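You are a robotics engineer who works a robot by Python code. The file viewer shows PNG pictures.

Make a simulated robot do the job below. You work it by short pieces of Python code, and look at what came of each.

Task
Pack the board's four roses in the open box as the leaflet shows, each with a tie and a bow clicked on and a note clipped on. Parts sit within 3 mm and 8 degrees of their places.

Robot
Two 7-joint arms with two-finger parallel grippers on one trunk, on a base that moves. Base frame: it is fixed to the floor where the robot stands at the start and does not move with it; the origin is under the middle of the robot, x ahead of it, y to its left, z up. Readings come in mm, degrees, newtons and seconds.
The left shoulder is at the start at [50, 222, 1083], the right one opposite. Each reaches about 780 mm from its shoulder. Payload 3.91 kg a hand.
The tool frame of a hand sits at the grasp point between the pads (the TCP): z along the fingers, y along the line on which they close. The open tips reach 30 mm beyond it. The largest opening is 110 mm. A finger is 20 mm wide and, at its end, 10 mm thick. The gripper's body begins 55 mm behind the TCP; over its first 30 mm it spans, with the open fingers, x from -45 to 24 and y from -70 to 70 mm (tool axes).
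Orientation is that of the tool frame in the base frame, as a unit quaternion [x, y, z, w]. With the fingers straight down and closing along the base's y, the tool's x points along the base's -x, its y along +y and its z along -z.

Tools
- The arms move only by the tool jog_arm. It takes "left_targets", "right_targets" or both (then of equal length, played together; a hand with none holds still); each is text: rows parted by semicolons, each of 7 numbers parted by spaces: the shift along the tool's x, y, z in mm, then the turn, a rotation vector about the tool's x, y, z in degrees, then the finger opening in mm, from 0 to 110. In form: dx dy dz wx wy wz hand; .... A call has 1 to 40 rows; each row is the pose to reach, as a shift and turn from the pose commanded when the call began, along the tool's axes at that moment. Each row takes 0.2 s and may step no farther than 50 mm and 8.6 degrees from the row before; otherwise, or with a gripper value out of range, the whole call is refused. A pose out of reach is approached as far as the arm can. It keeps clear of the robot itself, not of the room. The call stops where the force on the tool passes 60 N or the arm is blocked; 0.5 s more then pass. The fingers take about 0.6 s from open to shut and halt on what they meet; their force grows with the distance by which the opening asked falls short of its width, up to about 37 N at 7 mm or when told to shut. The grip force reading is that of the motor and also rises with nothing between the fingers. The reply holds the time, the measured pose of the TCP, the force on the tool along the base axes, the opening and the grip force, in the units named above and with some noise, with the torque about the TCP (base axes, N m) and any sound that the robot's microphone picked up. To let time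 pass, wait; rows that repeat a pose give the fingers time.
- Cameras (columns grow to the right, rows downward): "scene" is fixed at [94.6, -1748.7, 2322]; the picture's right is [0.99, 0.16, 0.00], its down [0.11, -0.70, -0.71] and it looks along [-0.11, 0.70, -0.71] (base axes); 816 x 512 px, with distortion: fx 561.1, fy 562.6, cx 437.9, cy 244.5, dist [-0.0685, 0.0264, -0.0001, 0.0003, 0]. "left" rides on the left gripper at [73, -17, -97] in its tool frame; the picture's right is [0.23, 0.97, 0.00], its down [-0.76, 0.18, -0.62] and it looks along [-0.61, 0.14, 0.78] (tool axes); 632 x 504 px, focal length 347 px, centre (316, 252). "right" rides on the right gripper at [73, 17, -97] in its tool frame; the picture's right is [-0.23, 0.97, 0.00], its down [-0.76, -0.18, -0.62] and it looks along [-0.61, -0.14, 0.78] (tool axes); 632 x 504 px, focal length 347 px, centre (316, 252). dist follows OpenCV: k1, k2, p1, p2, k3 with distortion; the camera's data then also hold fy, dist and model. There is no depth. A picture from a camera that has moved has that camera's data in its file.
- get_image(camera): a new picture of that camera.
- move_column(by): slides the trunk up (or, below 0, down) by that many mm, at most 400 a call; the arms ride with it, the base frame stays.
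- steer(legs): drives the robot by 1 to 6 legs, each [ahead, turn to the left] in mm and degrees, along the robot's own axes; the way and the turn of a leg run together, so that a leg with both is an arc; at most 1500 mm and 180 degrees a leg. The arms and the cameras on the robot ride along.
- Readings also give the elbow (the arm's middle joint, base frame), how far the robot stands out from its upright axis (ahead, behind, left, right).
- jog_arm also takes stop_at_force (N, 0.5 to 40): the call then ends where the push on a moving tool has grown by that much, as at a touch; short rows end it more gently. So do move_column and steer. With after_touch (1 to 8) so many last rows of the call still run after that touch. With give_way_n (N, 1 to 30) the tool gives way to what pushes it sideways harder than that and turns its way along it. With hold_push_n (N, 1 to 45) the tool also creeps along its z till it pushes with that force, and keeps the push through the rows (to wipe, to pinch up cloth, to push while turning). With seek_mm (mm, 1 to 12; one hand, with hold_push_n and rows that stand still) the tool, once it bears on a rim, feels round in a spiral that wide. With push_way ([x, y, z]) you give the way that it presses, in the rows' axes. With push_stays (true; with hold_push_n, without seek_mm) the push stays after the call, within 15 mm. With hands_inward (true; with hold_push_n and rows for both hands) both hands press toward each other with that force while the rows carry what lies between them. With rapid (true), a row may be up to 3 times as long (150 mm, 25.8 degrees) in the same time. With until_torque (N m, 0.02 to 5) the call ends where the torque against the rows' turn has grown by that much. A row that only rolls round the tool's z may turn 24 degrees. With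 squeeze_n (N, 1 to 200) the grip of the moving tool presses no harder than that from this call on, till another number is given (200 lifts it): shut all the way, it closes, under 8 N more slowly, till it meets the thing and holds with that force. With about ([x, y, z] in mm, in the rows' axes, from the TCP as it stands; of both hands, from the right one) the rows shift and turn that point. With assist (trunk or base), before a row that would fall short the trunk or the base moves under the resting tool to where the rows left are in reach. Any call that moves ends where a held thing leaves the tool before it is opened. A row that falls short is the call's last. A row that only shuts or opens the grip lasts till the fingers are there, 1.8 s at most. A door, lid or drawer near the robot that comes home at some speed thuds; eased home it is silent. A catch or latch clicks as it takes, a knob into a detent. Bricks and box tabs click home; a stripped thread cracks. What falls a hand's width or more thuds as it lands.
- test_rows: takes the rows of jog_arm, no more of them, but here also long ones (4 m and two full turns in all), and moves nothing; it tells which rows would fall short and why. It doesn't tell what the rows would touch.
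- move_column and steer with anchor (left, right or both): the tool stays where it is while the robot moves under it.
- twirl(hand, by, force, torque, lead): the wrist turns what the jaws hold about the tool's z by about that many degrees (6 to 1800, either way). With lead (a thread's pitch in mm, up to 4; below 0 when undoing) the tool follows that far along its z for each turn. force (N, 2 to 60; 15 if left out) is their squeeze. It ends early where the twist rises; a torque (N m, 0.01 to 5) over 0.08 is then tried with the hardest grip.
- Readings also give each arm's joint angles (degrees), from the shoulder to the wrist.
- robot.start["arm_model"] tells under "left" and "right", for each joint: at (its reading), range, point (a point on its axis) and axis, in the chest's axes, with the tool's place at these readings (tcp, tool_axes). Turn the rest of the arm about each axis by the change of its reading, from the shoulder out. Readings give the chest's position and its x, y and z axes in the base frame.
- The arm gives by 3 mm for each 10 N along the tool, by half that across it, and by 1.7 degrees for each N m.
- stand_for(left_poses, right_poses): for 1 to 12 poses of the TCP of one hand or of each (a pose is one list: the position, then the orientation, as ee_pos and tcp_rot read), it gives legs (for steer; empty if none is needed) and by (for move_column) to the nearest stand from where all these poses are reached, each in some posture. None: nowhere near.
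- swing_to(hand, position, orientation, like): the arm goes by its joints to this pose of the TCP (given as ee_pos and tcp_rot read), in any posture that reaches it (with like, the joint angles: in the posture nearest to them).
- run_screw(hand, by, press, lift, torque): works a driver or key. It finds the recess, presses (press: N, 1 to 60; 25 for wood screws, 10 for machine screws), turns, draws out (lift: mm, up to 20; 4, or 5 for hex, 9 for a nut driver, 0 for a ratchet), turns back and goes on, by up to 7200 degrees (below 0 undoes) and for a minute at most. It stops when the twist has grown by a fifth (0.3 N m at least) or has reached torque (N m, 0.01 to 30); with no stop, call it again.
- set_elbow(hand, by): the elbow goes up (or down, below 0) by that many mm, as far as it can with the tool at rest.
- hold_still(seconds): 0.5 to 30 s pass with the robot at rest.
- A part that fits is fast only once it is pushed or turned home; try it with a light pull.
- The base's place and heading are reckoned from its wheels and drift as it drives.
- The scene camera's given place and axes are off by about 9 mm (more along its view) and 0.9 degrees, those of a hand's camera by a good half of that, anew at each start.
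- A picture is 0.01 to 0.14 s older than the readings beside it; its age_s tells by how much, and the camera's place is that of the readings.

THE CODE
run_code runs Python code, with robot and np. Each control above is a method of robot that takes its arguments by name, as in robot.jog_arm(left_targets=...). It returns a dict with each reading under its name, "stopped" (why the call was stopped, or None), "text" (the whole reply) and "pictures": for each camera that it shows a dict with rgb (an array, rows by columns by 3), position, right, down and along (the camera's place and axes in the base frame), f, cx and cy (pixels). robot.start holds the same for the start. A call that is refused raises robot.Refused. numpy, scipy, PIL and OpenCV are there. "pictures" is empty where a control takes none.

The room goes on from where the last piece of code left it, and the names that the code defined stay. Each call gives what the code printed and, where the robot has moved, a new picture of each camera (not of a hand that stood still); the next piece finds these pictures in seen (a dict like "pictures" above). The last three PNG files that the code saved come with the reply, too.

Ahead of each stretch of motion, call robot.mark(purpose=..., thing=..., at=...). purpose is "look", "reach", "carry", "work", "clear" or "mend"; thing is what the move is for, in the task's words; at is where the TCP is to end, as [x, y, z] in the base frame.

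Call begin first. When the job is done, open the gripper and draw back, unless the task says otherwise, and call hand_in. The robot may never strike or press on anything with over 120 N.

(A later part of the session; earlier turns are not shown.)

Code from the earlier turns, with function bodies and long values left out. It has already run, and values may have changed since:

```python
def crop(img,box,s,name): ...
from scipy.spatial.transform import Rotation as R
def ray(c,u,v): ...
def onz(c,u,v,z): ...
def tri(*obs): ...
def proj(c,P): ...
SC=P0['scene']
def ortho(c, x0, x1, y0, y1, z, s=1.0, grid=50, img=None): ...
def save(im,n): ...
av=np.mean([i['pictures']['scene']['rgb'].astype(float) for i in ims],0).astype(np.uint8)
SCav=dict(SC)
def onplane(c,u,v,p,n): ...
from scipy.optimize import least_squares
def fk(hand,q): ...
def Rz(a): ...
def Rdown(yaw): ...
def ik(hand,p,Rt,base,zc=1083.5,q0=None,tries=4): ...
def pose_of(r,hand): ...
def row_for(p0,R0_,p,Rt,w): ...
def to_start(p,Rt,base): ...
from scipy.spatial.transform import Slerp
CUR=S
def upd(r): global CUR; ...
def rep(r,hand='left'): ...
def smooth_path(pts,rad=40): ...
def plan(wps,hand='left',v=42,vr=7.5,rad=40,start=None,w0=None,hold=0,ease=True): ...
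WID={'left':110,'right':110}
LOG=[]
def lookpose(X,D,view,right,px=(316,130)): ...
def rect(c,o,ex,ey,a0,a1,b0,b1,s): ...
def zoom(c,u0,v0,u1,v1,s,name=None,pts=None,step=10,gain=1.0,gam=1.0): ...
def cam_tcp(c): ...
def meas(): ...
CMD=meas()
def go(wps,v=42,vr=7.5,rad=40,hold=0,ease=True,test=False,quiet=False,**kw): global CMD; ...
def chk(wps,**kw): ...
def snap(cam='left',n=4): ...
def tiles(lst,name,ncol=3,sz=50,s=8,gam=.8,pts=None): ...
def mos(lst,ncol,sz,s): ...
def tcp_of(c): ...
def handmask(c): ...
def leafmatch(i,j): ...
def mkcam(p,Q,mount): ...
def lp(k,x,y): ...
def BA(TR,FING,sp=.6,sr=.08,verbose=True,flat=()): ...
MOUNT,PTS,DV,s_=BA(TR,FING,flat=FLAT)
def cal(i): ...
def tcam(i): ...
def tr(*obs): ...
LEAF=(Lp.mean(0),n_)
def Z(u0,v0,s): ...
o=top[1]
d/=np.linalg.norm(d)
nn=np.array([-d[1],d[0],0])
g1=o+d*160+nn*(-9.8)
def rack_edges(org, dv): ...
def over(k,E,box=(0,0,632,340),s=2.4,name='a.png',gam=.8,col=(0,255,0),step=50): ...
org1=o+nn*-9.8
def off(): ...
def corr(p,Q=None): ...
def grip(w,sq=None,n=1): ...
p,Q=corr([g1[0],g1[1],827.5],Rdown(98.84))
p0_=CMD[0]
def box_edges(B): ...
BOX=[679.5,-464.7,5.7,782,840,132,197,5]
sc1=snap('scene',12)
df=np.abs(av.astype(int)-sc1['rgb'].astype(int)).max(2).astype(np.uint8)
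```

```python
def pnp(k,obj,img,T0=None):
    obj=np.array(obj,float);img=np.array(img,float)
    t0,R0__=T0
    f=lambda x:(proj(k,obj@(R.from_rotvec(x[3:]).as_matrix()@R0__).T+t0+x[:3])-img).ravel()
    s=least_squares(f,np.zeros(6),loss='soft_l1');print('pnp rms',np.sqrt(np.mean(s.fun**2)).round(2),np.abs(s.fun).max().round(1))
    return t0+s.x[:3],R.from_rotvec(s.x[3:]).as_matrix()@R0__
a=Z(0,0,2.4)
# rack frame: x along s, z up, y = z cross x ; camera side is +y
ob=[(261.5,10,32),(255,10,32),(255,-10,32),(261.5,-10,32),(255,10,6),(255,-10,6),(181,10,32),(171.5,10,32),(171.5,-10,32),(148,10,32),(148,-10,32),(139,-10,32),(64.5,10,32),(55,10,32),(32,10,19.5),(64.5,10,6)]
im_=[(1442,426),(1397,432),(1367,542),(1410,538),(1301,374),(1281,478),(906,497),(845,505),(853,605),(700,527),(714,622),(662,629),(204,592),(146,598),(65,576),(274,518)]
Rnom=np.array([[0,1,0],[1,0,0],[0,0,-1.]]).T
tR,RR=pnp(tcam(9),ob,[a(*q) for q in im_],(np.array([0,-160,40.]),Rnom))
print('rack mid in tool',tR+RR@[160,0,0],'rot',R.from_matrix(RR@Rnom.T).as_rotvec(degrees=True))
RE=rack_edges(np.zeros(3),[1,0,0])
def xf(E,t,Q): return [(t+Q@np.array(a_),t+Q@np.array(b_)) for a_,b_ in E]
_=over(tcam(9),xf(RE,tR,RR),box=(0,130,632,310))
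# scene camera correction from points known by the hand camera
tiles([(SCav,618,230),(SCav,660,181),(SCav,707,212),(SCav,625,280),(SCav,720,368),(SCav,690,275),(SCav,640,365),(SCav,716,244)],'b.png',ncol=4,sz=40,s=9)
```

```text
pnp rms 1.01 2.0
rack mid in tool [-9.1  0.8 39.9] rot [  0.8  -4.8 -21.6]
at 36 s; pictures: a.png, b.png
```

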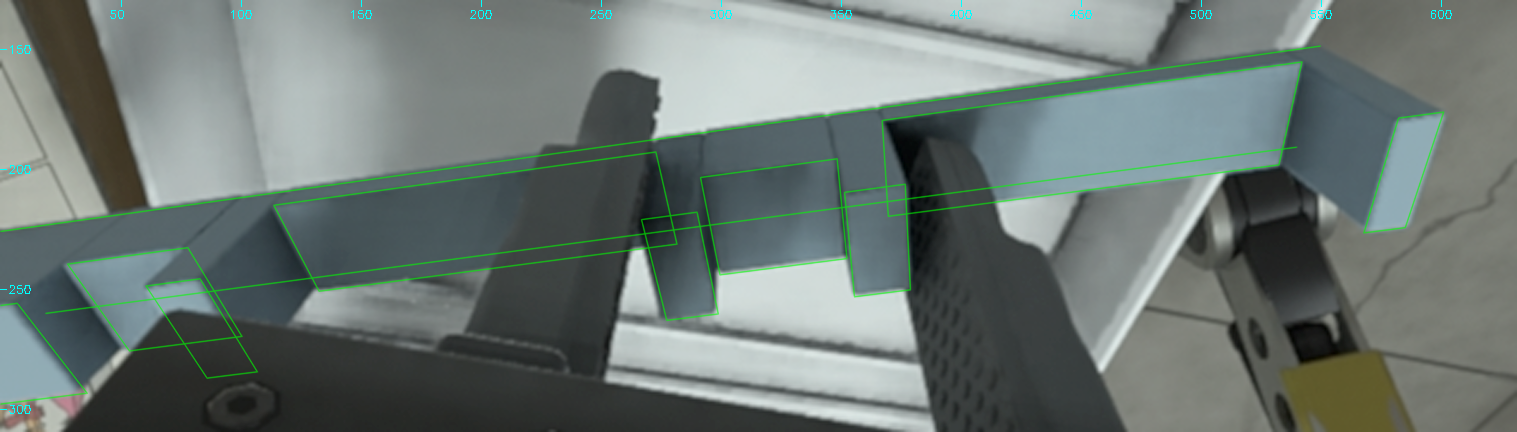

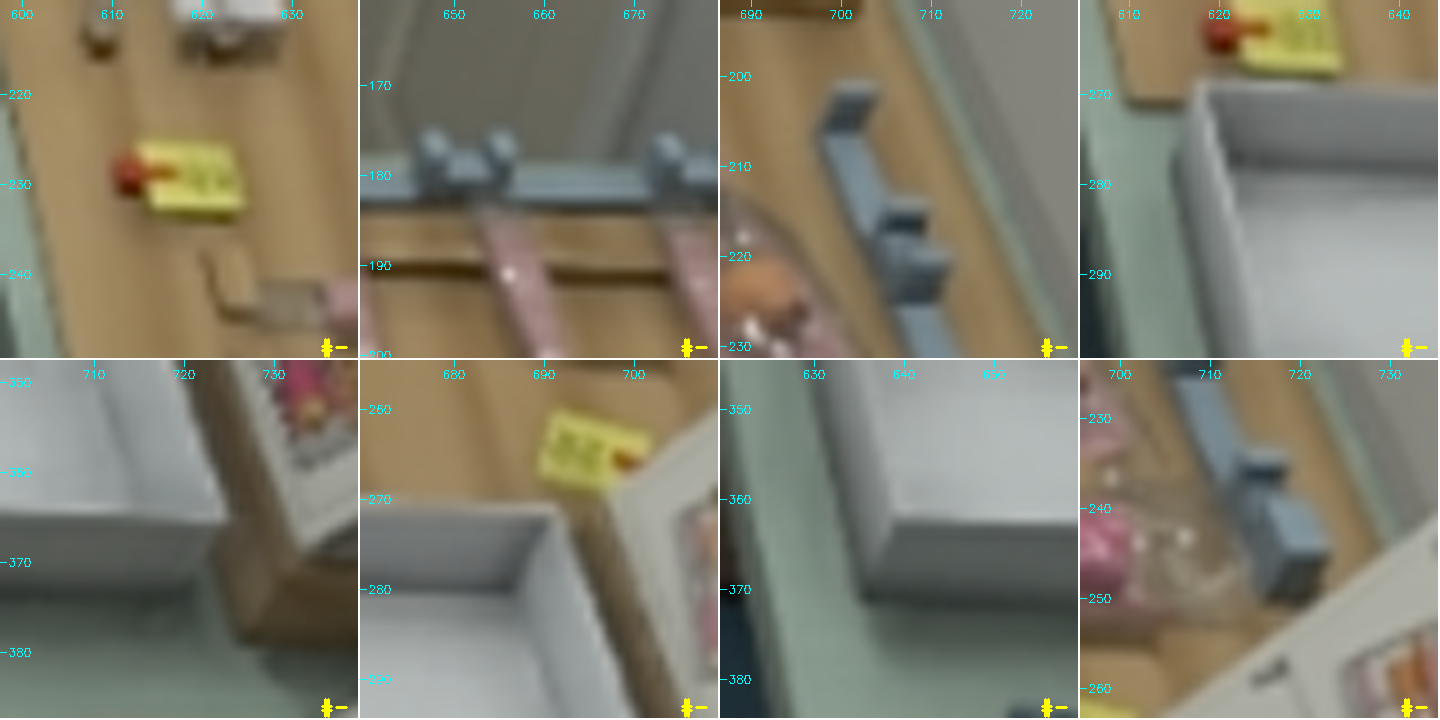

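```python
LB=[(9,80,40),(9,88,90),(9,490,122),(9,470,160),(9,600,35),(9,545,135),(9,12,35),(9,50,180),(3,590,10),(3,522,250),(3,185,15),(3,262,285)]
tiles(LB,'a.png',ncol=4,sz=40,s=9,gam=1.2)
```

```text
at 36 s; pictures: a.png
```

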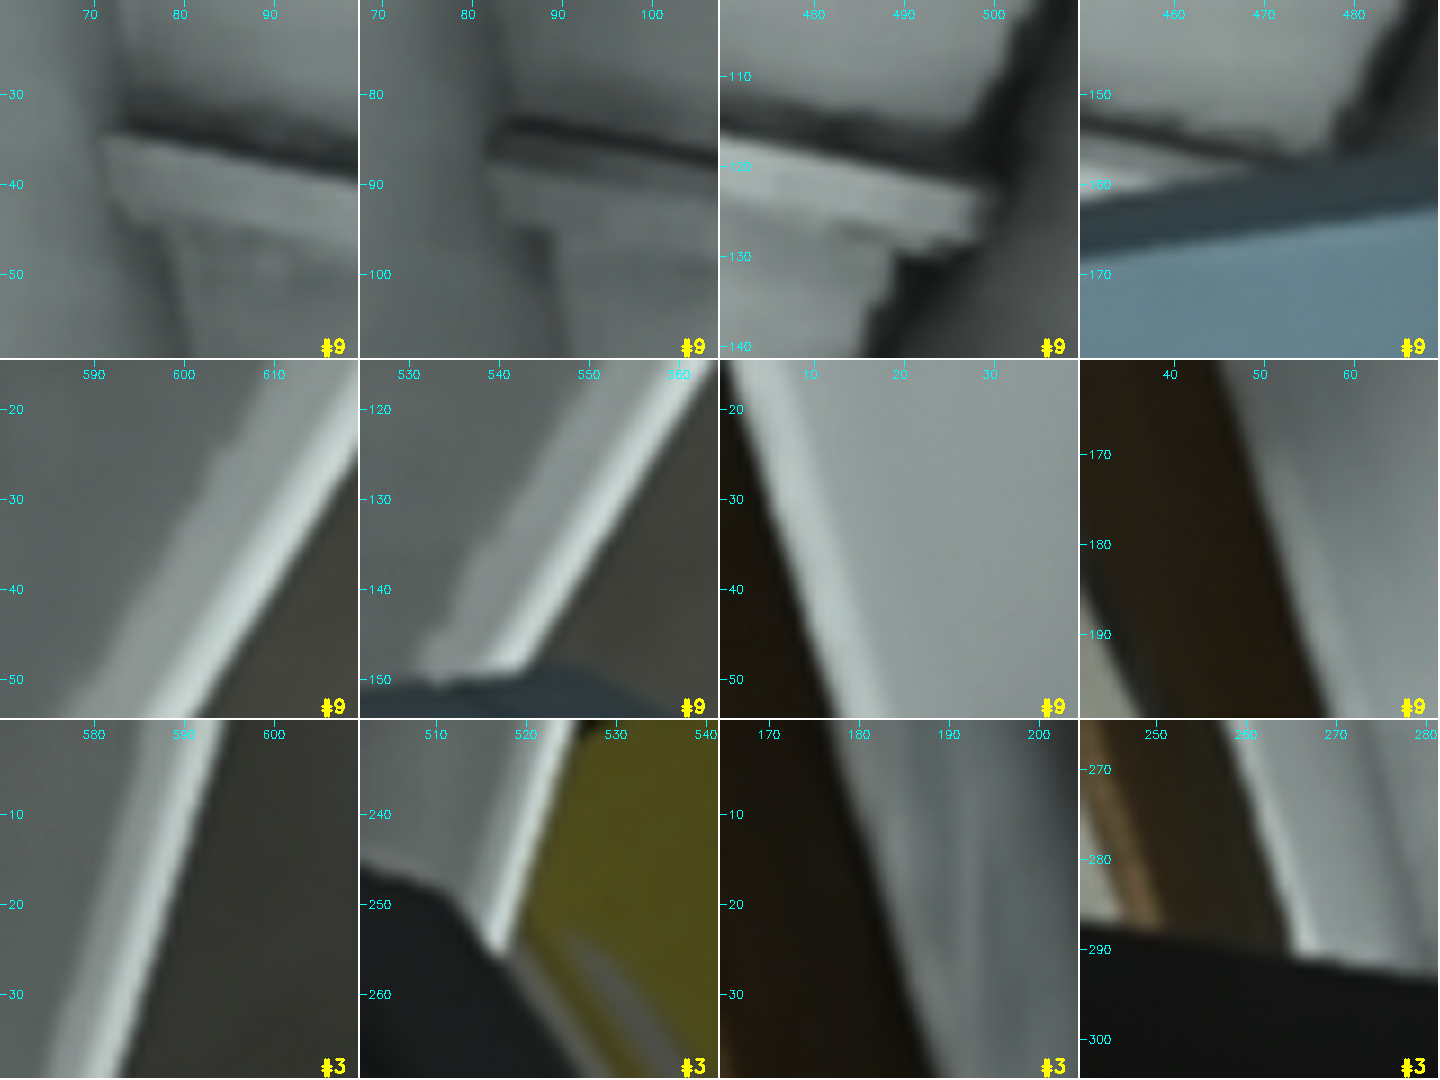

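```python
M=mos(LB,4,40,9)
def linedist(k,P0,P1,uv):
    o_,d_=ray(k,*uv);n=np.cross(P0-o_,P1-o_);n/=np.linalg.norm(n);return (n@d_)*347
def BW(pose,d_,s_,z): return np.array([pose[0],pose[1],0])+Rz(pose[2])@[d_,s_,0]+[0,0,z]
z0a=Z(380,70,7);z0b=Z(270-70,180,7);z0c=Z(500-140,210,7)
def fbox(x,pr=False):
    po,pn=x[0:3],x[3:6];zf,zr,hw,t,rh,cp,ci,rw=x[6:14];res=[]
    e=[-cp-ci-rw,-cp-ci,-cp+ci,-cp+ci+rw,cp-ci-rw,cp-ci,cp+ci,cp+ci+rw];zt=zf+rh
    K={i:cal(i) for i in(0,3,9)};PO={0:po,3:po,9:pn}
    def pt(ob,d_,s_,z): res.extend(proj(K[ob[0]],BW(PO[ob[0]],d_,s_,z))[0]-ob[1:])
    def ld(ob,d_,z): res.append(linedist(K[ob[0]],BW(PO[ob[0]],d_,-200,z),BW(PO[ob[0]],d_,200,z),ob[1:])*2)
    def ls(ob,s_,z): res.append(linedist(K[ob[0]],BW(PO[ob[0]],-130,s_,z),BW(PO[ob[0]],130,s_,z),ob[1:]))
    pt(M(105,136),hw,e[0],zt);pt(M(112,205),hw,e[1],zt);pt(M(992,192),-hw,e[0],zt);pt(M(975,248),-hw,e[1],zt)
    pt(M(505,122),hw,e[2],zf);pt(M(488,165),hw,e[2],zt);pt(M(500,222),hw,e[3],zt)
    for q in[(358,425),(195,718),(712,368),(527,665),(222,722),(118,1076),(572,738),(505,955)]:ld(M(*q),-hw-t,zr)
    for q in[(322,361),(148,718),(680,361),(492,660)]:ld(M(*q),-hw,zr)
    for q in[(728,361),(842,716),(1218,361),(1335,716),(828,721),(945,1076),(1222,722),(1297,955)]:ld(M(*q),hw+t,zr)
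    for uv,i in[((544.25,20),0),((543.9,25.4),1),((533.5,61),2),((533.75,65.75),3),((504.75,190.1),4),((504.9,193.5),5),((498.5,213.2),6),((498.6,216.4),7)]:pt((3,*uv),-hw,e[i],zt)
    for uv,i in[((219.5,67.9),0),((260.1,217),4),((265.1,236.4),6)]:pt((3,*uv),hw,e[i],zt)
    pt((0,*z0c(1300,268)),hw,e[7],zt);pt((0,*z0c(1280,282)),hw,e[6],zt)
    for q,i in[((325,90),7),((305,108),6),((132,262),5),((108,283),4)]:ls((0,*z0a(*q)),e[i],zt)
    for q,i in[((700,118),2),((572,228),0)]:ls((0,*z0b(*q)),e[i],zt)
    for q in[z0a(375,15),z0a(15,350),z0b(790,5),z0b(520,245)]:ld((0,*q),-hw-t/2,zr)
    return np.array(res)
s=least_squares(fbox,[679.5,-464.7,5.7,665,-467,7.4,782,835,132,2,5,75,11.5,4],loss='soft_l1')
print(np.round(s.x,2).tolist(),np.sqrt(np.mean(s.fun**2)));print(np.round(np.sqrt(np.diag(np.linalg.inv(s.jac.T@s.jac)))*.6,2).tolist())
BX=s.x
po=BX[:3];zr=BX[7]
LS=[(SCav,618,230),(SCav,660,181),(SCav,707,212),(SCav,625,280),(SCav,720,368),(SCav,690,275),(SCav,640,365),(SCav,716,244)];MS=mos(LS,4,40,9)
rc=lambda s_:o+d*s_+nn*-9.8
SP=[(PTS['nA3'],(138,143)),(PTS['nA0'],(233,146)),(PTS['nA1'],(246,212)),(PTS['nA2'],(151,211)),(rc(176),(432,138)),(rc(143.5),(502,140)),(rc(60),(665,143)),((905.9,178.9,818.8),(857,88)),((915.7,97.2,818.8),(905,205)),((919.6,64.6,818.8),(925,250)),
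 (BW(po,-133,198,zr),(1202,86)),(BW(po,133,198,zr),(555,510)),(BW(po,133,-198,zr),(228,520)),(BW(po,-133,-198,zr),(895,520))]
def scam(x,rgb=None):
    A=R.from_rotvec(x[3:],degrees=True).as_matrix();k=dict(SC);k['position']=SC['position']+x[:3]
    for n in('right','down','along'):k[n]=A@SC[n]
    if rgb is not None:k['rgb']=rgb
    return k
s2=least_squares(lambda x:np.r_[(proj(scam(x),[p for p,_ in SP])-[MS(*q)[1:] for _,q in SP]).ravel()/.4,x[:3]/12,x[3:]/.9]);SX=s2.x;print(np.round(SX,2).tolist(),np.round(s2.fun[:-6]*.4,1))
```

```text
[679.15, -463.32, 5.92, 663.26, -470.53, 8.3, 785.16, 833.49, 132.19, 2.64, 1.79, 75.06, 12.22, 3.8] 1.0849739444126796
[0.12, 0.17, 0.05, 0.13, 0.26, 0.07, 0.94, 0.23, 0.18, 0.22, 0.91, 0.15, 0.16, 0.21]
Traceback (most recent call last):
  File "code31", line 39, in <module>
    s2=least_squares(lambda x:np.r_[(proj(scam(x),[p for p,_ in SP])-[MS(*q)[1:] for _,q in SP]).ravel()/.4,x[:3]/12,x[3:]/.9]);SX=s2.x;print(np.round(SX,2).tolist(),np.round(s2.fun[:-6]*.4,1))
TypeError: least_squares() missing 1 required positional argument: 'x0'
at 36 s; pictures: none, as the robot has not moved
```

```python
s2=least_squares(lambda x:np.r_[(proj(scam(x),[p for p,_ in SP])-[MS(*q)[1:] for _,q in SP]).ravel()/.4,x[:3]/12,x[3:]/.9],np.zeros(6));SX=s2.x;print(np.round(SX,2).tolist(),np.round(s2.fun[:-6]*.4,1))
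S0=scam(SX,av);S1=scam(SX,sc1['rgb'])
za=Z(600,200,3.6);zb=lambda X,Y:za(X-778,Y)
Lold={n:onplane(S0,*za(*q),*LEAF) for n,q in dict(tl=(600,67),bl=(352,250),br=(481,609),p1=(553,177),p3=(664,409),p7=(403,284),fa=(493,510),p5=(525,338)).items()}
for n in Lold:print(n,Lold[n])
Lnew={n:zb(*q) for n,q in dict(tl=(1357,109),br=(1300,687),p1=(1321,226),p3=(1472,468),p7=(1172,336),fa=(1302,583),p5=(1311,401)).items()}
cL=(Lold['tl']+Lold['br'])/2
def leaf_fit(k,obs):
    f=lambda x:np.concatenate([proj(k,Rz(x[2])@(Lold[n]-cL)+cL+[x[0],x[1],0])[0]-obs[n] for n in obs])
    s=least_squares(f,[0,0,0]);print('leaflet shift',s.x,'res',np.round(s.fun,1));return s.x
LF=leaf_fit(S1,Lnew)
for n in('tl','bl','br'):print(n,Rz(LF[2])@(Lold[n]-cL)+cL+[LF[0],LF[1],0])
for q0,q1 in[((487,681),(1276,711)),((541,750),(1330,782)),((612,900),(1408,940))]:
    zz=[790,840,845][[487,541,612].index(q0[0])];print('leaflet2',onz(S0,*za(*q0),zz),onz(S1,*zb(*q1),zz)-onz(S0,*za(*q0),zz))
print('riser',[onz(S0,*za(*q),783) for q in[(458,642),(560,645)]],[onz(S0,*za(*q),815) for q in[(472,610),(600,614),(345,252)]])
save(np.hstack([zoom(av,700,330,816,420,6.5,step=10,gam=.7),zoom(sc1,700,330,816,420,6.5,step=10,gam=.7)]),'a.png')
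```

```text
[-1.06, 23.63, -4.72, -0.04, -0.06, -0.34] [-0.2  0.2 -0.6  0.2 -0.2 -0.   0.1 -0.3  0.1  0.4 -0.3  0.3  0.4  0.1
 -0.3 -0.5  0.4 -0.3  0.6  0.2  0.  -0.4  0.1  0.2 -0.7 -0.1  0.7 -0. ]
tl [ 959.7 -225.  1092.8]
bl [ 813.  -241.3  837.9]
br [ 855.8 -658.6  837.7]
p1 [ 926.3 -302.8 1021.8]
p3 [ 954.5 -570.6 1022.7]
p7 [ 839.5 -312.8  870.8]
fa [ 868.8 -578.4  874.2]
p5 [ 898.1 -439.5  949.2]
leaflet shift [ -7.4 -67.9   7.1] res [-0.   0.2  0.1 -0.4 -0.1  0.1  0.2  0.5 -0.1  1.7 -0.5 -0.8  0.3 -1.1]
tl [ 925.1 -288.2 1092.8]
bl [ 781.6 -322.5  837.9]
br [ 875.5 -731.3  837.7]
leaflet2 [ 870.6 -698.9  790. ] [  3.5 -28.9   0. ]
leaflet2 [ 876.6 -792.5  840. ] [  2.6 -28.4  -0. ]
leaflet2 [ 900.8 -921.   845. ] [  6.  -31.4   0. ]
riser [array([ 856.4, -657.3,  783. ]), array([ 947.2, -647.6,  783. ])] [array([ 859.3, -644.4,  815. ]), array([ 972.4, -632.5,  815. ]), array([ 816.4, -222.3,  815. ])]
at 36 s; pictures: a.png
```

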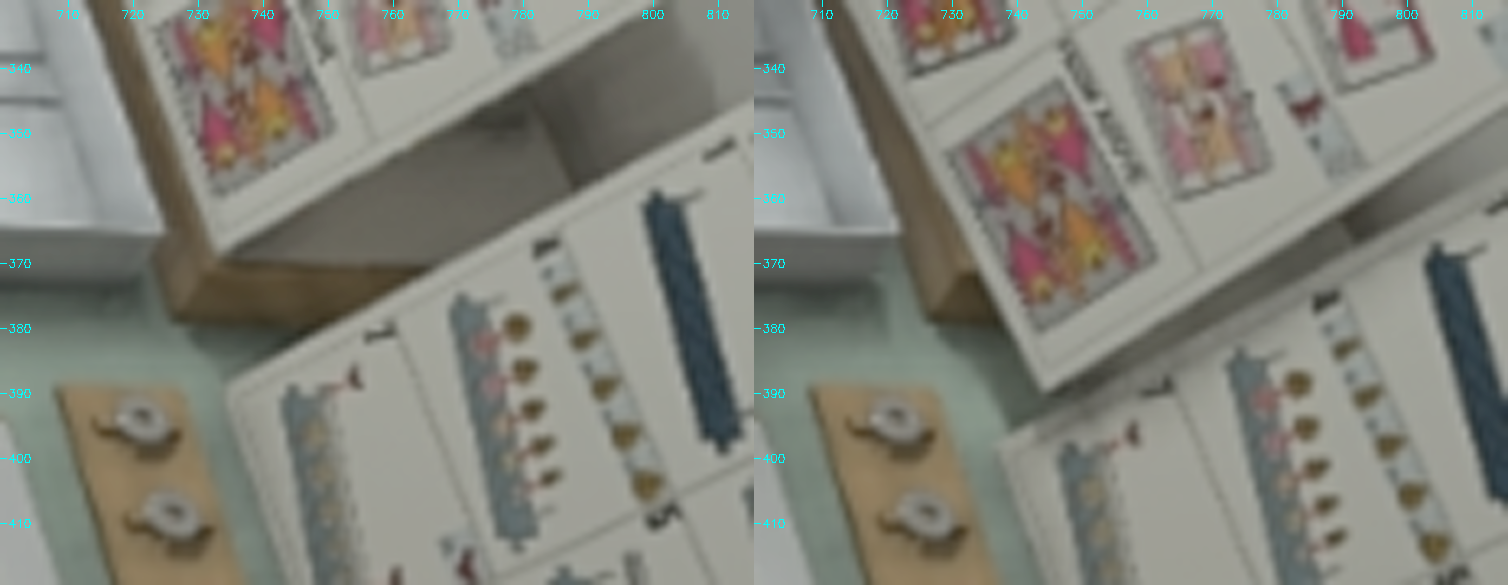

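```python
BP=BX[3:6].copy()
def rack_goal(side,zb_):
    Qb=Rz(BP[2])
    if side<0: Qw=Qb@Rz(180);t=BW(BP,130.75,-75.06,zb_)
    else: Qw=Qb;t=BW(BP,-130.75,75.06,zb_)
    return t,Qw
def tool_for(goal,inhand):
    Qt=goal[1]@inhand[1].T;return goal[0]-Qt@inhand[0],Qt
p,Q=tool_for(rack_goal(-1,848),(tR,RR));print(p,np.round(Q,3).tolist())
p,Q=corr(p,Q)
# where the rack's ends pass
for f_ in np.linspace(0,1,5):
    Qi=Slerp([0,1],R.from_matrix([CMD[1],Q]))(f_).as_matrix();pi=CMD[0]*(1-f_)+p*f_;print([pi+Qi@(tR+RR@[s_,0,0]) for s_ in(0,261.5)])
robot.mark(purpose='carry',thing='first rack',at=tool_for(rack_goal(-1,784),(tR,RR))[0].tolist())
r=go([(p,Q,None)],v=15,vr=5,test=True);c=snap()
def box_edges(pose,zf=784.,rh=3.):
    zr,hw,t,_,cp,ci,rw=BX[7:14];E=[];hl=196.5
    for z,e_ in((zf,0),(zr,0),(zr,t)):
        q=[BW(pose,a_*(hw+e_),b_*(hl+e_),z) for a_,b_ in((-1,-1),(1,-1),(1,1),(-1,1))];E+=[(q[i],q[(i+1)%4]) for i in range(4)]
    for sc_ in(-cp,cp):
        for w in(-ci-rw,-ci,ci,ci+rw):E.append((BW(pose,-hw,sc_+w,zf+rh),BW(pose,hw,sc_+w,zf+rh)))
    return E
k=cal(len(LOG)-1)
_=over(k,box_edges(BP)+xf(xf(RE,tR,RR),k['tcp'],k['Rt']))
```

```text
[ 644.6 -554.7  888.5] [[-0.23, -0.973, -0.018], [-0.97, 0.231, -0.082], [0.084, -0.002, -0.996]]
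[array([ 798.4, -459.7,  879.8]), array([ 566.1, -579.6,  872.1])]
[array([ 801.7, -475.4,  871.8]), array([ 560.3, -575.8,  866.5])]
[array([ 803.8, -491.6,  864. ]), array([ 555. , -571.9,  860.7])]
[array([ 804.9, -508.2,  856.5]), array([ 550.3, -567.8,  854.8])]
[array([ 804.8, -525.1,  849.3]), array([ 546.2, -563.5,  848.7])]
t 37.7 stop None | p [ 644.4 -555.9  888.7] yaw 76.6 z [-0.015, -0.081, -0.997] | F [-0.9, -1.2, -0.3] T [0.0, -0.01, -0.01] w 46.4 g 22.8 | q [80.6, 26.8, -75.4, 71.4, -100.9, 92.3, -8.4] elb [651.3, -253.6, 1048.5] base [186.9, -207.2, -52.1]
    left joints allow a turn about the tool's z of: [160.0, -180.0] / stops so far: 1
    cmd [ 645.9 -554.4  889.5] meas-cmd [-1.6 -0.4 -0.8] [-0.19, -0.02, -0.17]
snap 11
at 38 s; pictures: scene, left, a.png
```

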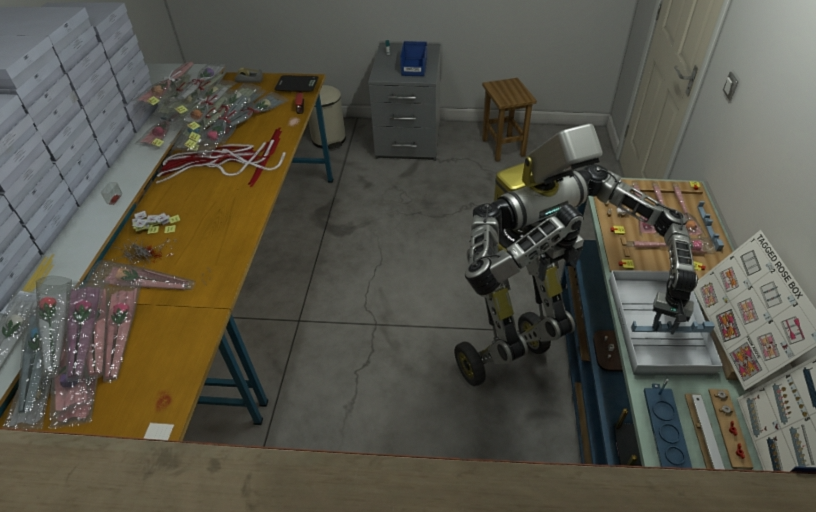

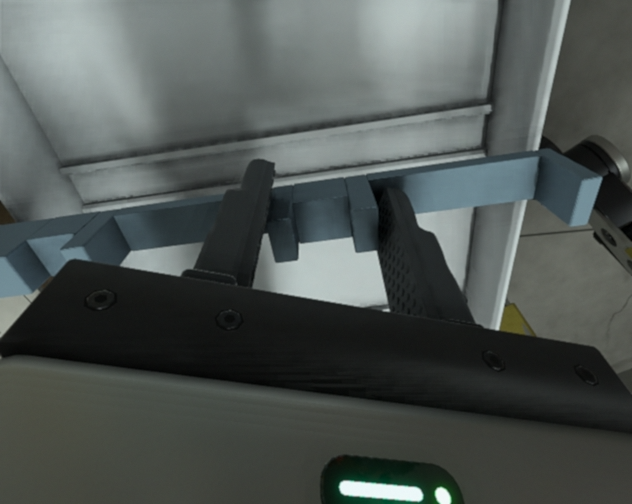

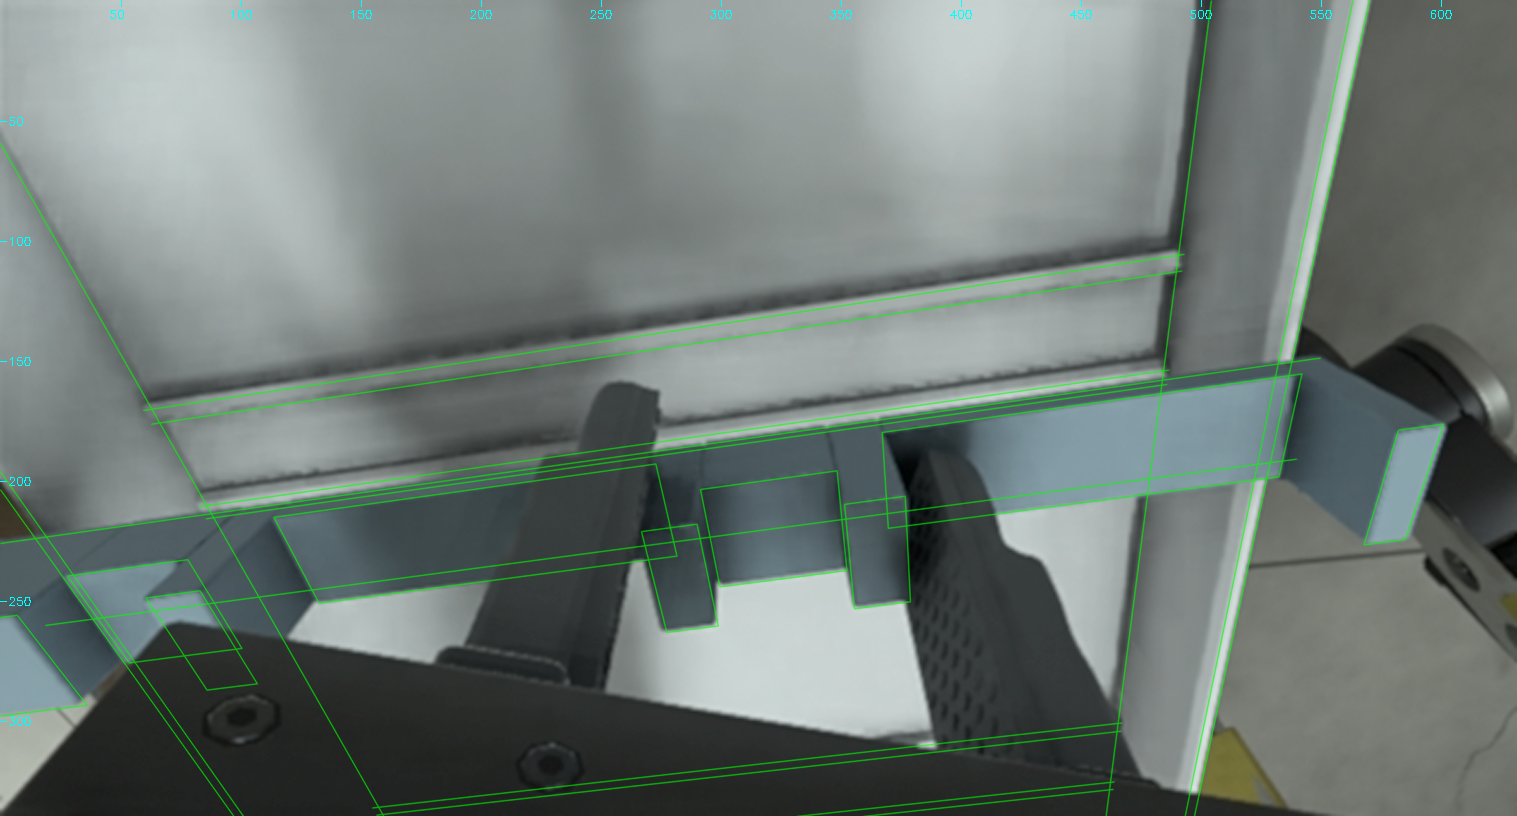

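```python
def inbox(P,pose=None):
    pose=BP if pose is None else pose
    return Rz(pose[2]).T@(np.array(P)-[pose[0],pose[1],0])
def goto_rel(k,pT,QT):
    # commanded pose that brings the hand from its pose in picture k to (pT,QT)
    return CMD[0]+(pT-k['tcp']),QT@k['Rt'].T@CMD[1]
print([inbox(k['tcp']+k['Rt']@(tR+RR@[s_,0,0])) for s_ in(0,261.5)])
p,Q=goto_rel(k,*tool_for(rack_goal(-1,796),(tR,RR)));print(p-CMD[0])
r=go([([p[0],p[1],CMD[0][2]-8],Q,None),(p,Q,None)],v=5,rad=2,stop_at_force=3);c=snap()
k=cal(len(LOG)-1)
print([inbox(k['tcp']+k['Rt']@(tR+RR@[s_,0,0])) for s_ in(0,261.5)])
_=over(k,box_edges(BP)+xf(xf(RE,tR,RR),k['tcp'],k['Rt']))
```

```text
[array([130.5, -75.2, 848.3]), array([-131. ,  -75.2,  848. ])]
[  0.3   0.1 -52.1]
t 40.6 stop None | p [ 645.8 -554.   836.3] yaw 76.6 z [-0.015, -0.081, -0.997] | F [0.2, 0.6, -0.1] T [-0.01, -0.01, 0.0] w 46.4 g 22.2 | q [75.8, 26.4, -77.3, 69.8, -103.5, 86.7, -9.3] elb [649.9, -250.1, 1024.1] base [186.9, -207.2, -52.1]
    left joints allow a turn about the tool's z of: [160.0, -180.0] / stops so far: 1
    cmd [ 646.2 -554.3  837.4] meas-cmd [-1.1  1.1 -0.8] [-0.2, -0.05, -0.13]
snap 12
[array([131.5, -73.3, 796. ]), array([-130. ,  -73.8,  796. ])]
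at 41 s; pictures: scene, left, a.png
```

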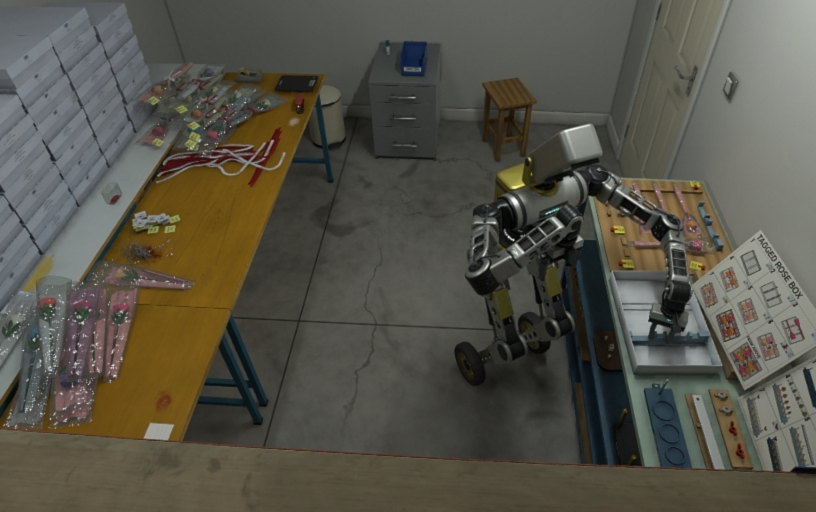

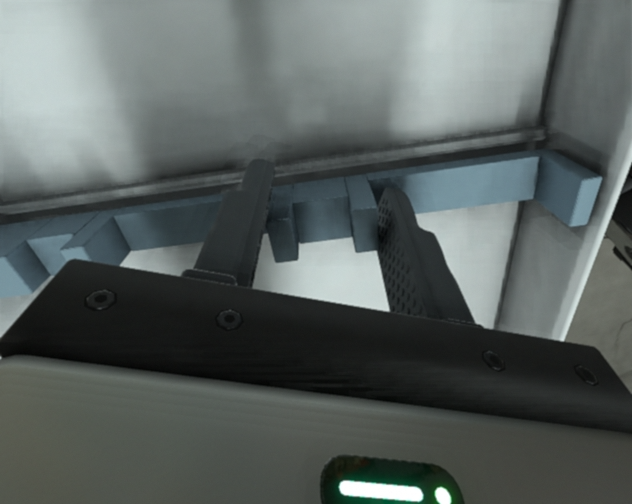

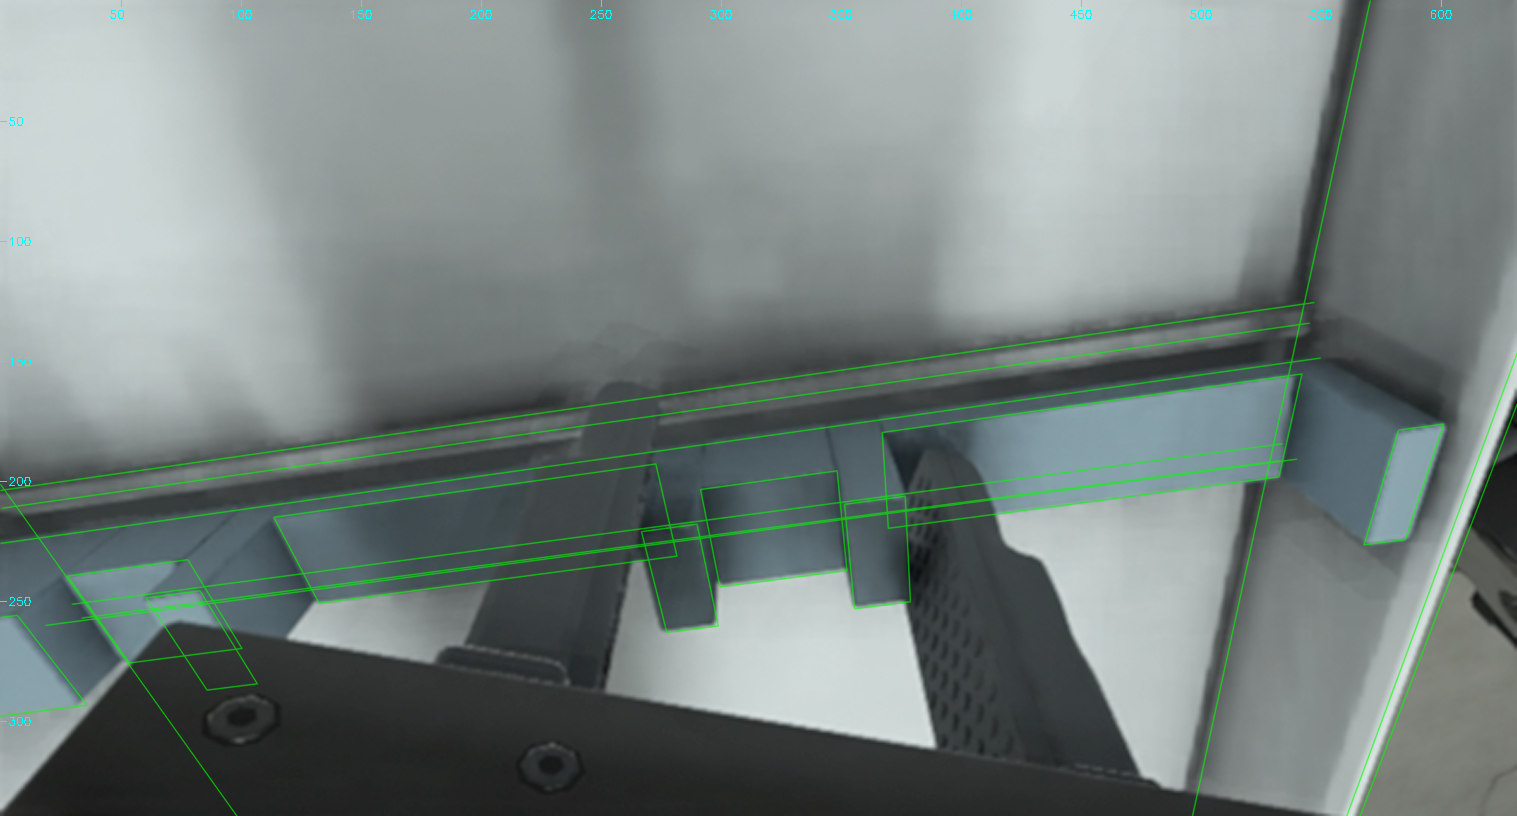

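```python
r=go([(CMD[0]+[0,0,-16],None,None)],v=2.5,stop_at_force=3,ease=False);c=snap()
k=cal(len(LOG)-1)
print([inbox(k['tcp']+k['Rt']@(tR+RR@[s_,0,0])) for s_ in(0,261.5)])
_=over(k,box_edges(BP)+xf(xf(RE,tR,RR),k['tcp'],k['Rt']),box=(0,100,632,340))
```

```text
t 42.8 stop stopped in row 7 (left hand): the force on the tool changed by as much as was asked; the commanded pose now lies on the row's line, as far along as the tool got | p [ 644.2 -555.4  822.8] yaw 76.6 z [-0.017, -0.082, -0.996] | F [0.5, 0.0, 0.9] T [0.02, 0.04, -0.01] w 46.4 g 22.1 | q [74.6, 26.1, -77.8, 69.0, -104.1, 85.3, -9.7] elb [647.3, -250.0, 1019.6] base [186.8, -207.2, -52.1]
    left joints allow a turn about the tool's z of: [160.0, -200.0] / stops so far: 1 / stopped in row 7 (left hand): the force on the tool changed by as much as was asked; the commanded pose now lies on the row's line, as far along as the tool got
    cmd [ 646.2 -554.3  821.4] meas-cmd [-1.5  0.2  1.7] [-0.24, -0.03, -0.07]
snap 13
[array([130.9, -73.8, 782.6]), array([-130.5,  -74.8,  782.4])]
at 43 s; pictures: scene, left, a.png
```

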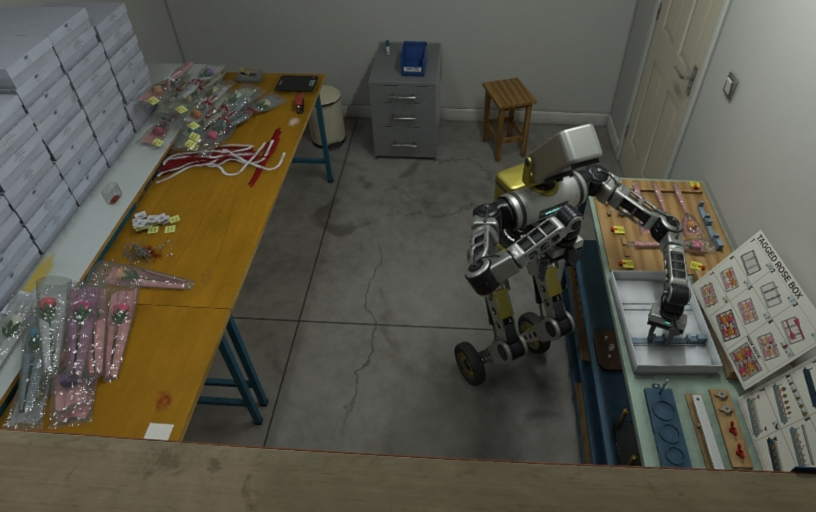

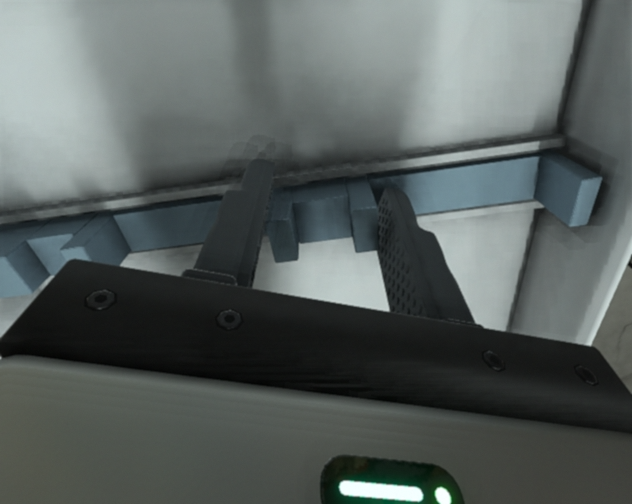

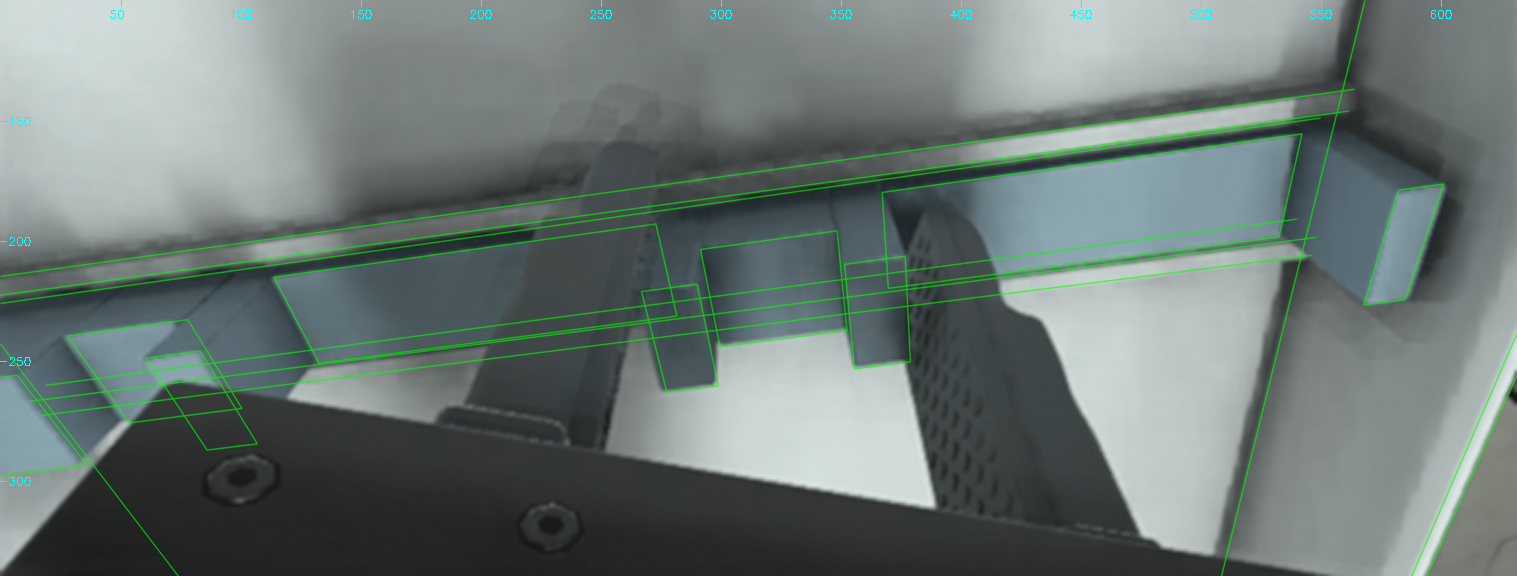

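```python
def gridpts(lo,hi,st=8):
    ax=[np.linspace(l,h,max(2,int(np.ceil((h-l)/st))+1)) for l,h in zip(lo,hi)];return np.array(np.meshgrid(*ax)).reshape(3,-1).T
def handpts(w):
    P=[]
    for sg in(-1,1):
        P.append(gridpts((-10,w/2,5),(10,w/2+10,30),5)*[1,sg,1]);P.append(gridpts((-11,w/2,-55),(11,w/2+19,5),6)*[1,sg,1])
    P.append(gridpts((-45,-70,-85),(24,70,-55),8));P.append(gridpts((-55,-60,-230),(45,60,-85),12));P.append(gridpts((40,-45,-135),(100,10,-78),10))
    return np.vstack(P)
def sdbox(P,c,Q,h):
    q=np.abs((P-c)@Q)-h;return np.linalg.norm(np.maximum(q,0),axis=1)+np.minimum(q.max(1),0)
def leaf_frame(x):
    f=lambda n:Rz(x[2])@(Lold[n]-cL)+cL+[x[0],x[1],0]
    b,t,r_=f('bl'),f('tl'),f('br');e_=(b-r_)/np.linalg.norm(b-r_);u=(t-b)-e_*((t-b)@e_);u/=np.linalg.norm(u);n=np.cross(e_,u);n*=np.sign(n[2]);return b,e_,u,n
OBS={}
def set_leaf(x):
    b,e_,u,n=leaf_frame(x);OBS['leaflet']=(b-e_*210+u*143-n*2,np.array([e_,u,n]).T,np.array([211,152,2.5]))
def set_box(pose):
    for nm,c_,h in(('far',(133.5,0),(1.5,199)),('near',(-133.5,0),(1.5,199)),('left',(0,198),(135,1.5)),('right',(0,-198),(135,1.5))):
        OBS['box '+nm]=(BW(pose,*c_,807),Rz(pose[2]),np.array([*h,27]))
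set_leaf(LF);set_box(BP)
OBS['riser']=(np.array([925,-437,805.]),Rz(5.9),np.array([90,222,26.]))
OBS['wall']=(np.array([1040,0,1000.]),Rz(5.9),np.array([55,1500,1000.]))
OBS['table']=(np.array([730,-500,760.]),Rz(5.9),np.array([270,850,22.]))
OBS['rose4']=(np.array([850,-80,815.]),Rz(8),np.array([65,42,30.]))
for nm,x_ in(('rose1',660),('rose2',749),('rose3',838)):OBS[nm]=(np.array([x_,28,815.]),Rz(5.9),np.array([42,68,30.]))
OBS['rack2']=(np.array([921,50,803.]),Rz(6.9),np.array([10,131,16.]))
HELD=None
def clear(wps,start=None,w0=None,skip=(),held='cur',**kw):
    st=CMD if start is None else start
    rows,w=plan(wps,'left',start=st,w0=w0,v=12,vr=3,ease=False,**{k:v for k,v in kw.items() if k=='rad'});out={}
    H=HELD if isinstance(held,str) else held
    for i,rw in enumerate(rows):
        x=np.array(rw.split(),float);p=st[0]+st[1]@x[:3];Q=st[1]@R.from_rotvec(x[3:6],degrees=True).as_matrix()
        for part,P in(('hand',handpts(max(x[6],WNOW if x[6]==0 else 0))),('load',H)):
            if P is None:continue
            Pw=P@Q.T+p
            for nm,ob in OBS.items():
                if nm in skip:continue
                dd=sdbox(Pw,*ob).min()
                if dd<out.get((part,nm),(1e9,))[0]:out[(part,nm)]=(round(float(dd),1),round((i+1)/len(rows),2))
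    print('clearance',{f'{a}-{b}':v for (a,b),v in sorted(out.items(),key=lambda t:t[1][0]) if v[0]<35})
    return min(v[0] for v in out.values())
WNOW=40
def leaf_grip(x,back=0):
    b,e_,u,n=leaf_frame(x);a_=np.radians(20);z=-(np.cos(a_)*e_+np.sin(a_)*u);xx=np.cos(a_)*u-np.sin(a_)*e_
    return b+u*140+e_*6-n*1.5-z*back,np.array([xx,np.cross(z,xx),z]).T
pg,Qg=leaf_grip(LF);pp,_=leaf_grip(LF,55);print(pg,pp,np.round(Qg,2).tolist())
W1=[(CMD[0]+[0,0,40],None,62),(CMD[0]+[0,0,110],None,62),([690,-300,975],R.from_matrix([CMD[1],Qg]).mean([.4,.6]).as_matrix(),50),(pp+[-50,25,5],Qg,50),(pp,Qg,50)]
clear(W1,w0=62);clear([(pg,Qg,50)],start=(pp,Qg),w0=50)
chk(W1+[(pg,Qg,50),(*leaf_grip([0,0,0]),50),(*leaf_grip([0,0,0],50),50)],w0=62)
```

```text
[ 849.9 -300.7  958.3] [ 847.5 -248.2  974.6] [[0.54, -0.84, 0.04], [-0.23, -0.19, -0.95], [0.81, 0.5, -0.3]]
clearance {'hand-table': (22.2, 0.02), 'hand-leaflet': (33.4, 1.0)}
clearance {'hand-leaflet': (22.0, 1.0)}
21 every row is in reach
at 43 s; pictures: scene
```

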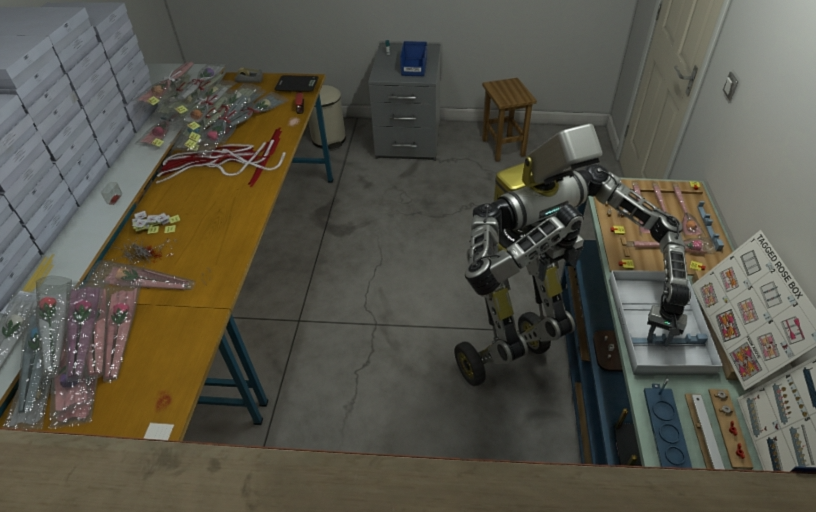

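```python
robot.mark(purpose='clear',thing='first rack',at=(CMD[0]+[0,0,110]).tolist())
r=grip(64)
r=go([(CMD[0]+[0,0,70],None,64)],v=30);c=snap()
k=cal(len(LOG)-1);_=over(k,box_edges(BP)+xf(RE,*rack_goal(-1,782.5)),name='b.png')
robot.mark(purpose='mend',thing='leaflet',at=pg.tolist())
W1=[(CMD[0]+[0,0,40],None,62)]+W1[2:]
assert clear(W1)>20
r=go(W1,test=True);c=snap()
def leaf_edges(x):
    b,e_,u,n=leaf_frame(x);q=[b,b+u*294,b+u*294-e_*420,b-e_*420];return [(b+u*294*i/10,b+u*294*(i+1)/10) for i in range(10)]+[(q[i],q[(i+1)%4]) for i in range(1,4)]
k=cal(len(LOG)-1);_=over(k,leaf_edges(LF))
```

```text
t 43.4 stop None | p [ 644.2 -555.3  822.7] yaw 76.6 z [-0.017, -0.082, -0.996] | F [0.0, 0.5, 0.2] T [0.01, 0.03, -0.03] w 64.1 g 0.1 | q [74.6, 26.1, -77.8, 69.0, -104.1, 85.3, -9.7] elb [647.3, -250.0, 1019.6] base [186.9, -207.2, -52.1]
    left joints allow a turn about the tool's z of: [160.0, -200.0] / stops so far: 1
t 44.8 stop None | p [ 645.9 -553.7  894.1] yaw 76.7 z [-0.017, -0.082, -0.996] | F [0.4, 0.3, 0.0] T [-0.02, 0.01, 0.0] w 64.1 g 0.0 | q [81.1, 26.8, -75.3, 71.3, -100.5, 92.7, -8.4] elb [654.2, -251.2, 1050.8] base [186.9, -207.2, -52.1]
    left joints allow a turn about the tool's z of: [160.0, -180.0] / stops so far: 1
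    cmd [ 644.7 -554.1  893. ] meas-cmd [0.9 0.9 0.6] [-0.01, 0.06, 0.02]
snap 14
clearance {'hand-leaflet': (33.4, 1.0)}
t 48.3 stop None | p [ 846.4 -247.8  975.2] yaw 156.8 z [0.04, -0.954, -0.297] | F [0.4, -0.9, -0.4] T [0.01, 0.0, -0.02] w 50.1 g 0.1 | q [79.0, 99.6, -91.6, 87.1, -9.7, 46.8, -59.1] elb [610.2, 97.1, 1092.7] base [186.9, -207.2, -52.1]
    left joints allow a turn about the tool's z of: [120.0, -240.0] / stops so far: 1
    cmd [ 847.5 -248.2  974.6] meas-cmd [0.  1.3 0.2] [0.02, 0.13, -0.11]
snap 15
at 48 s; pictures: scene, left, b.png, a.png
```

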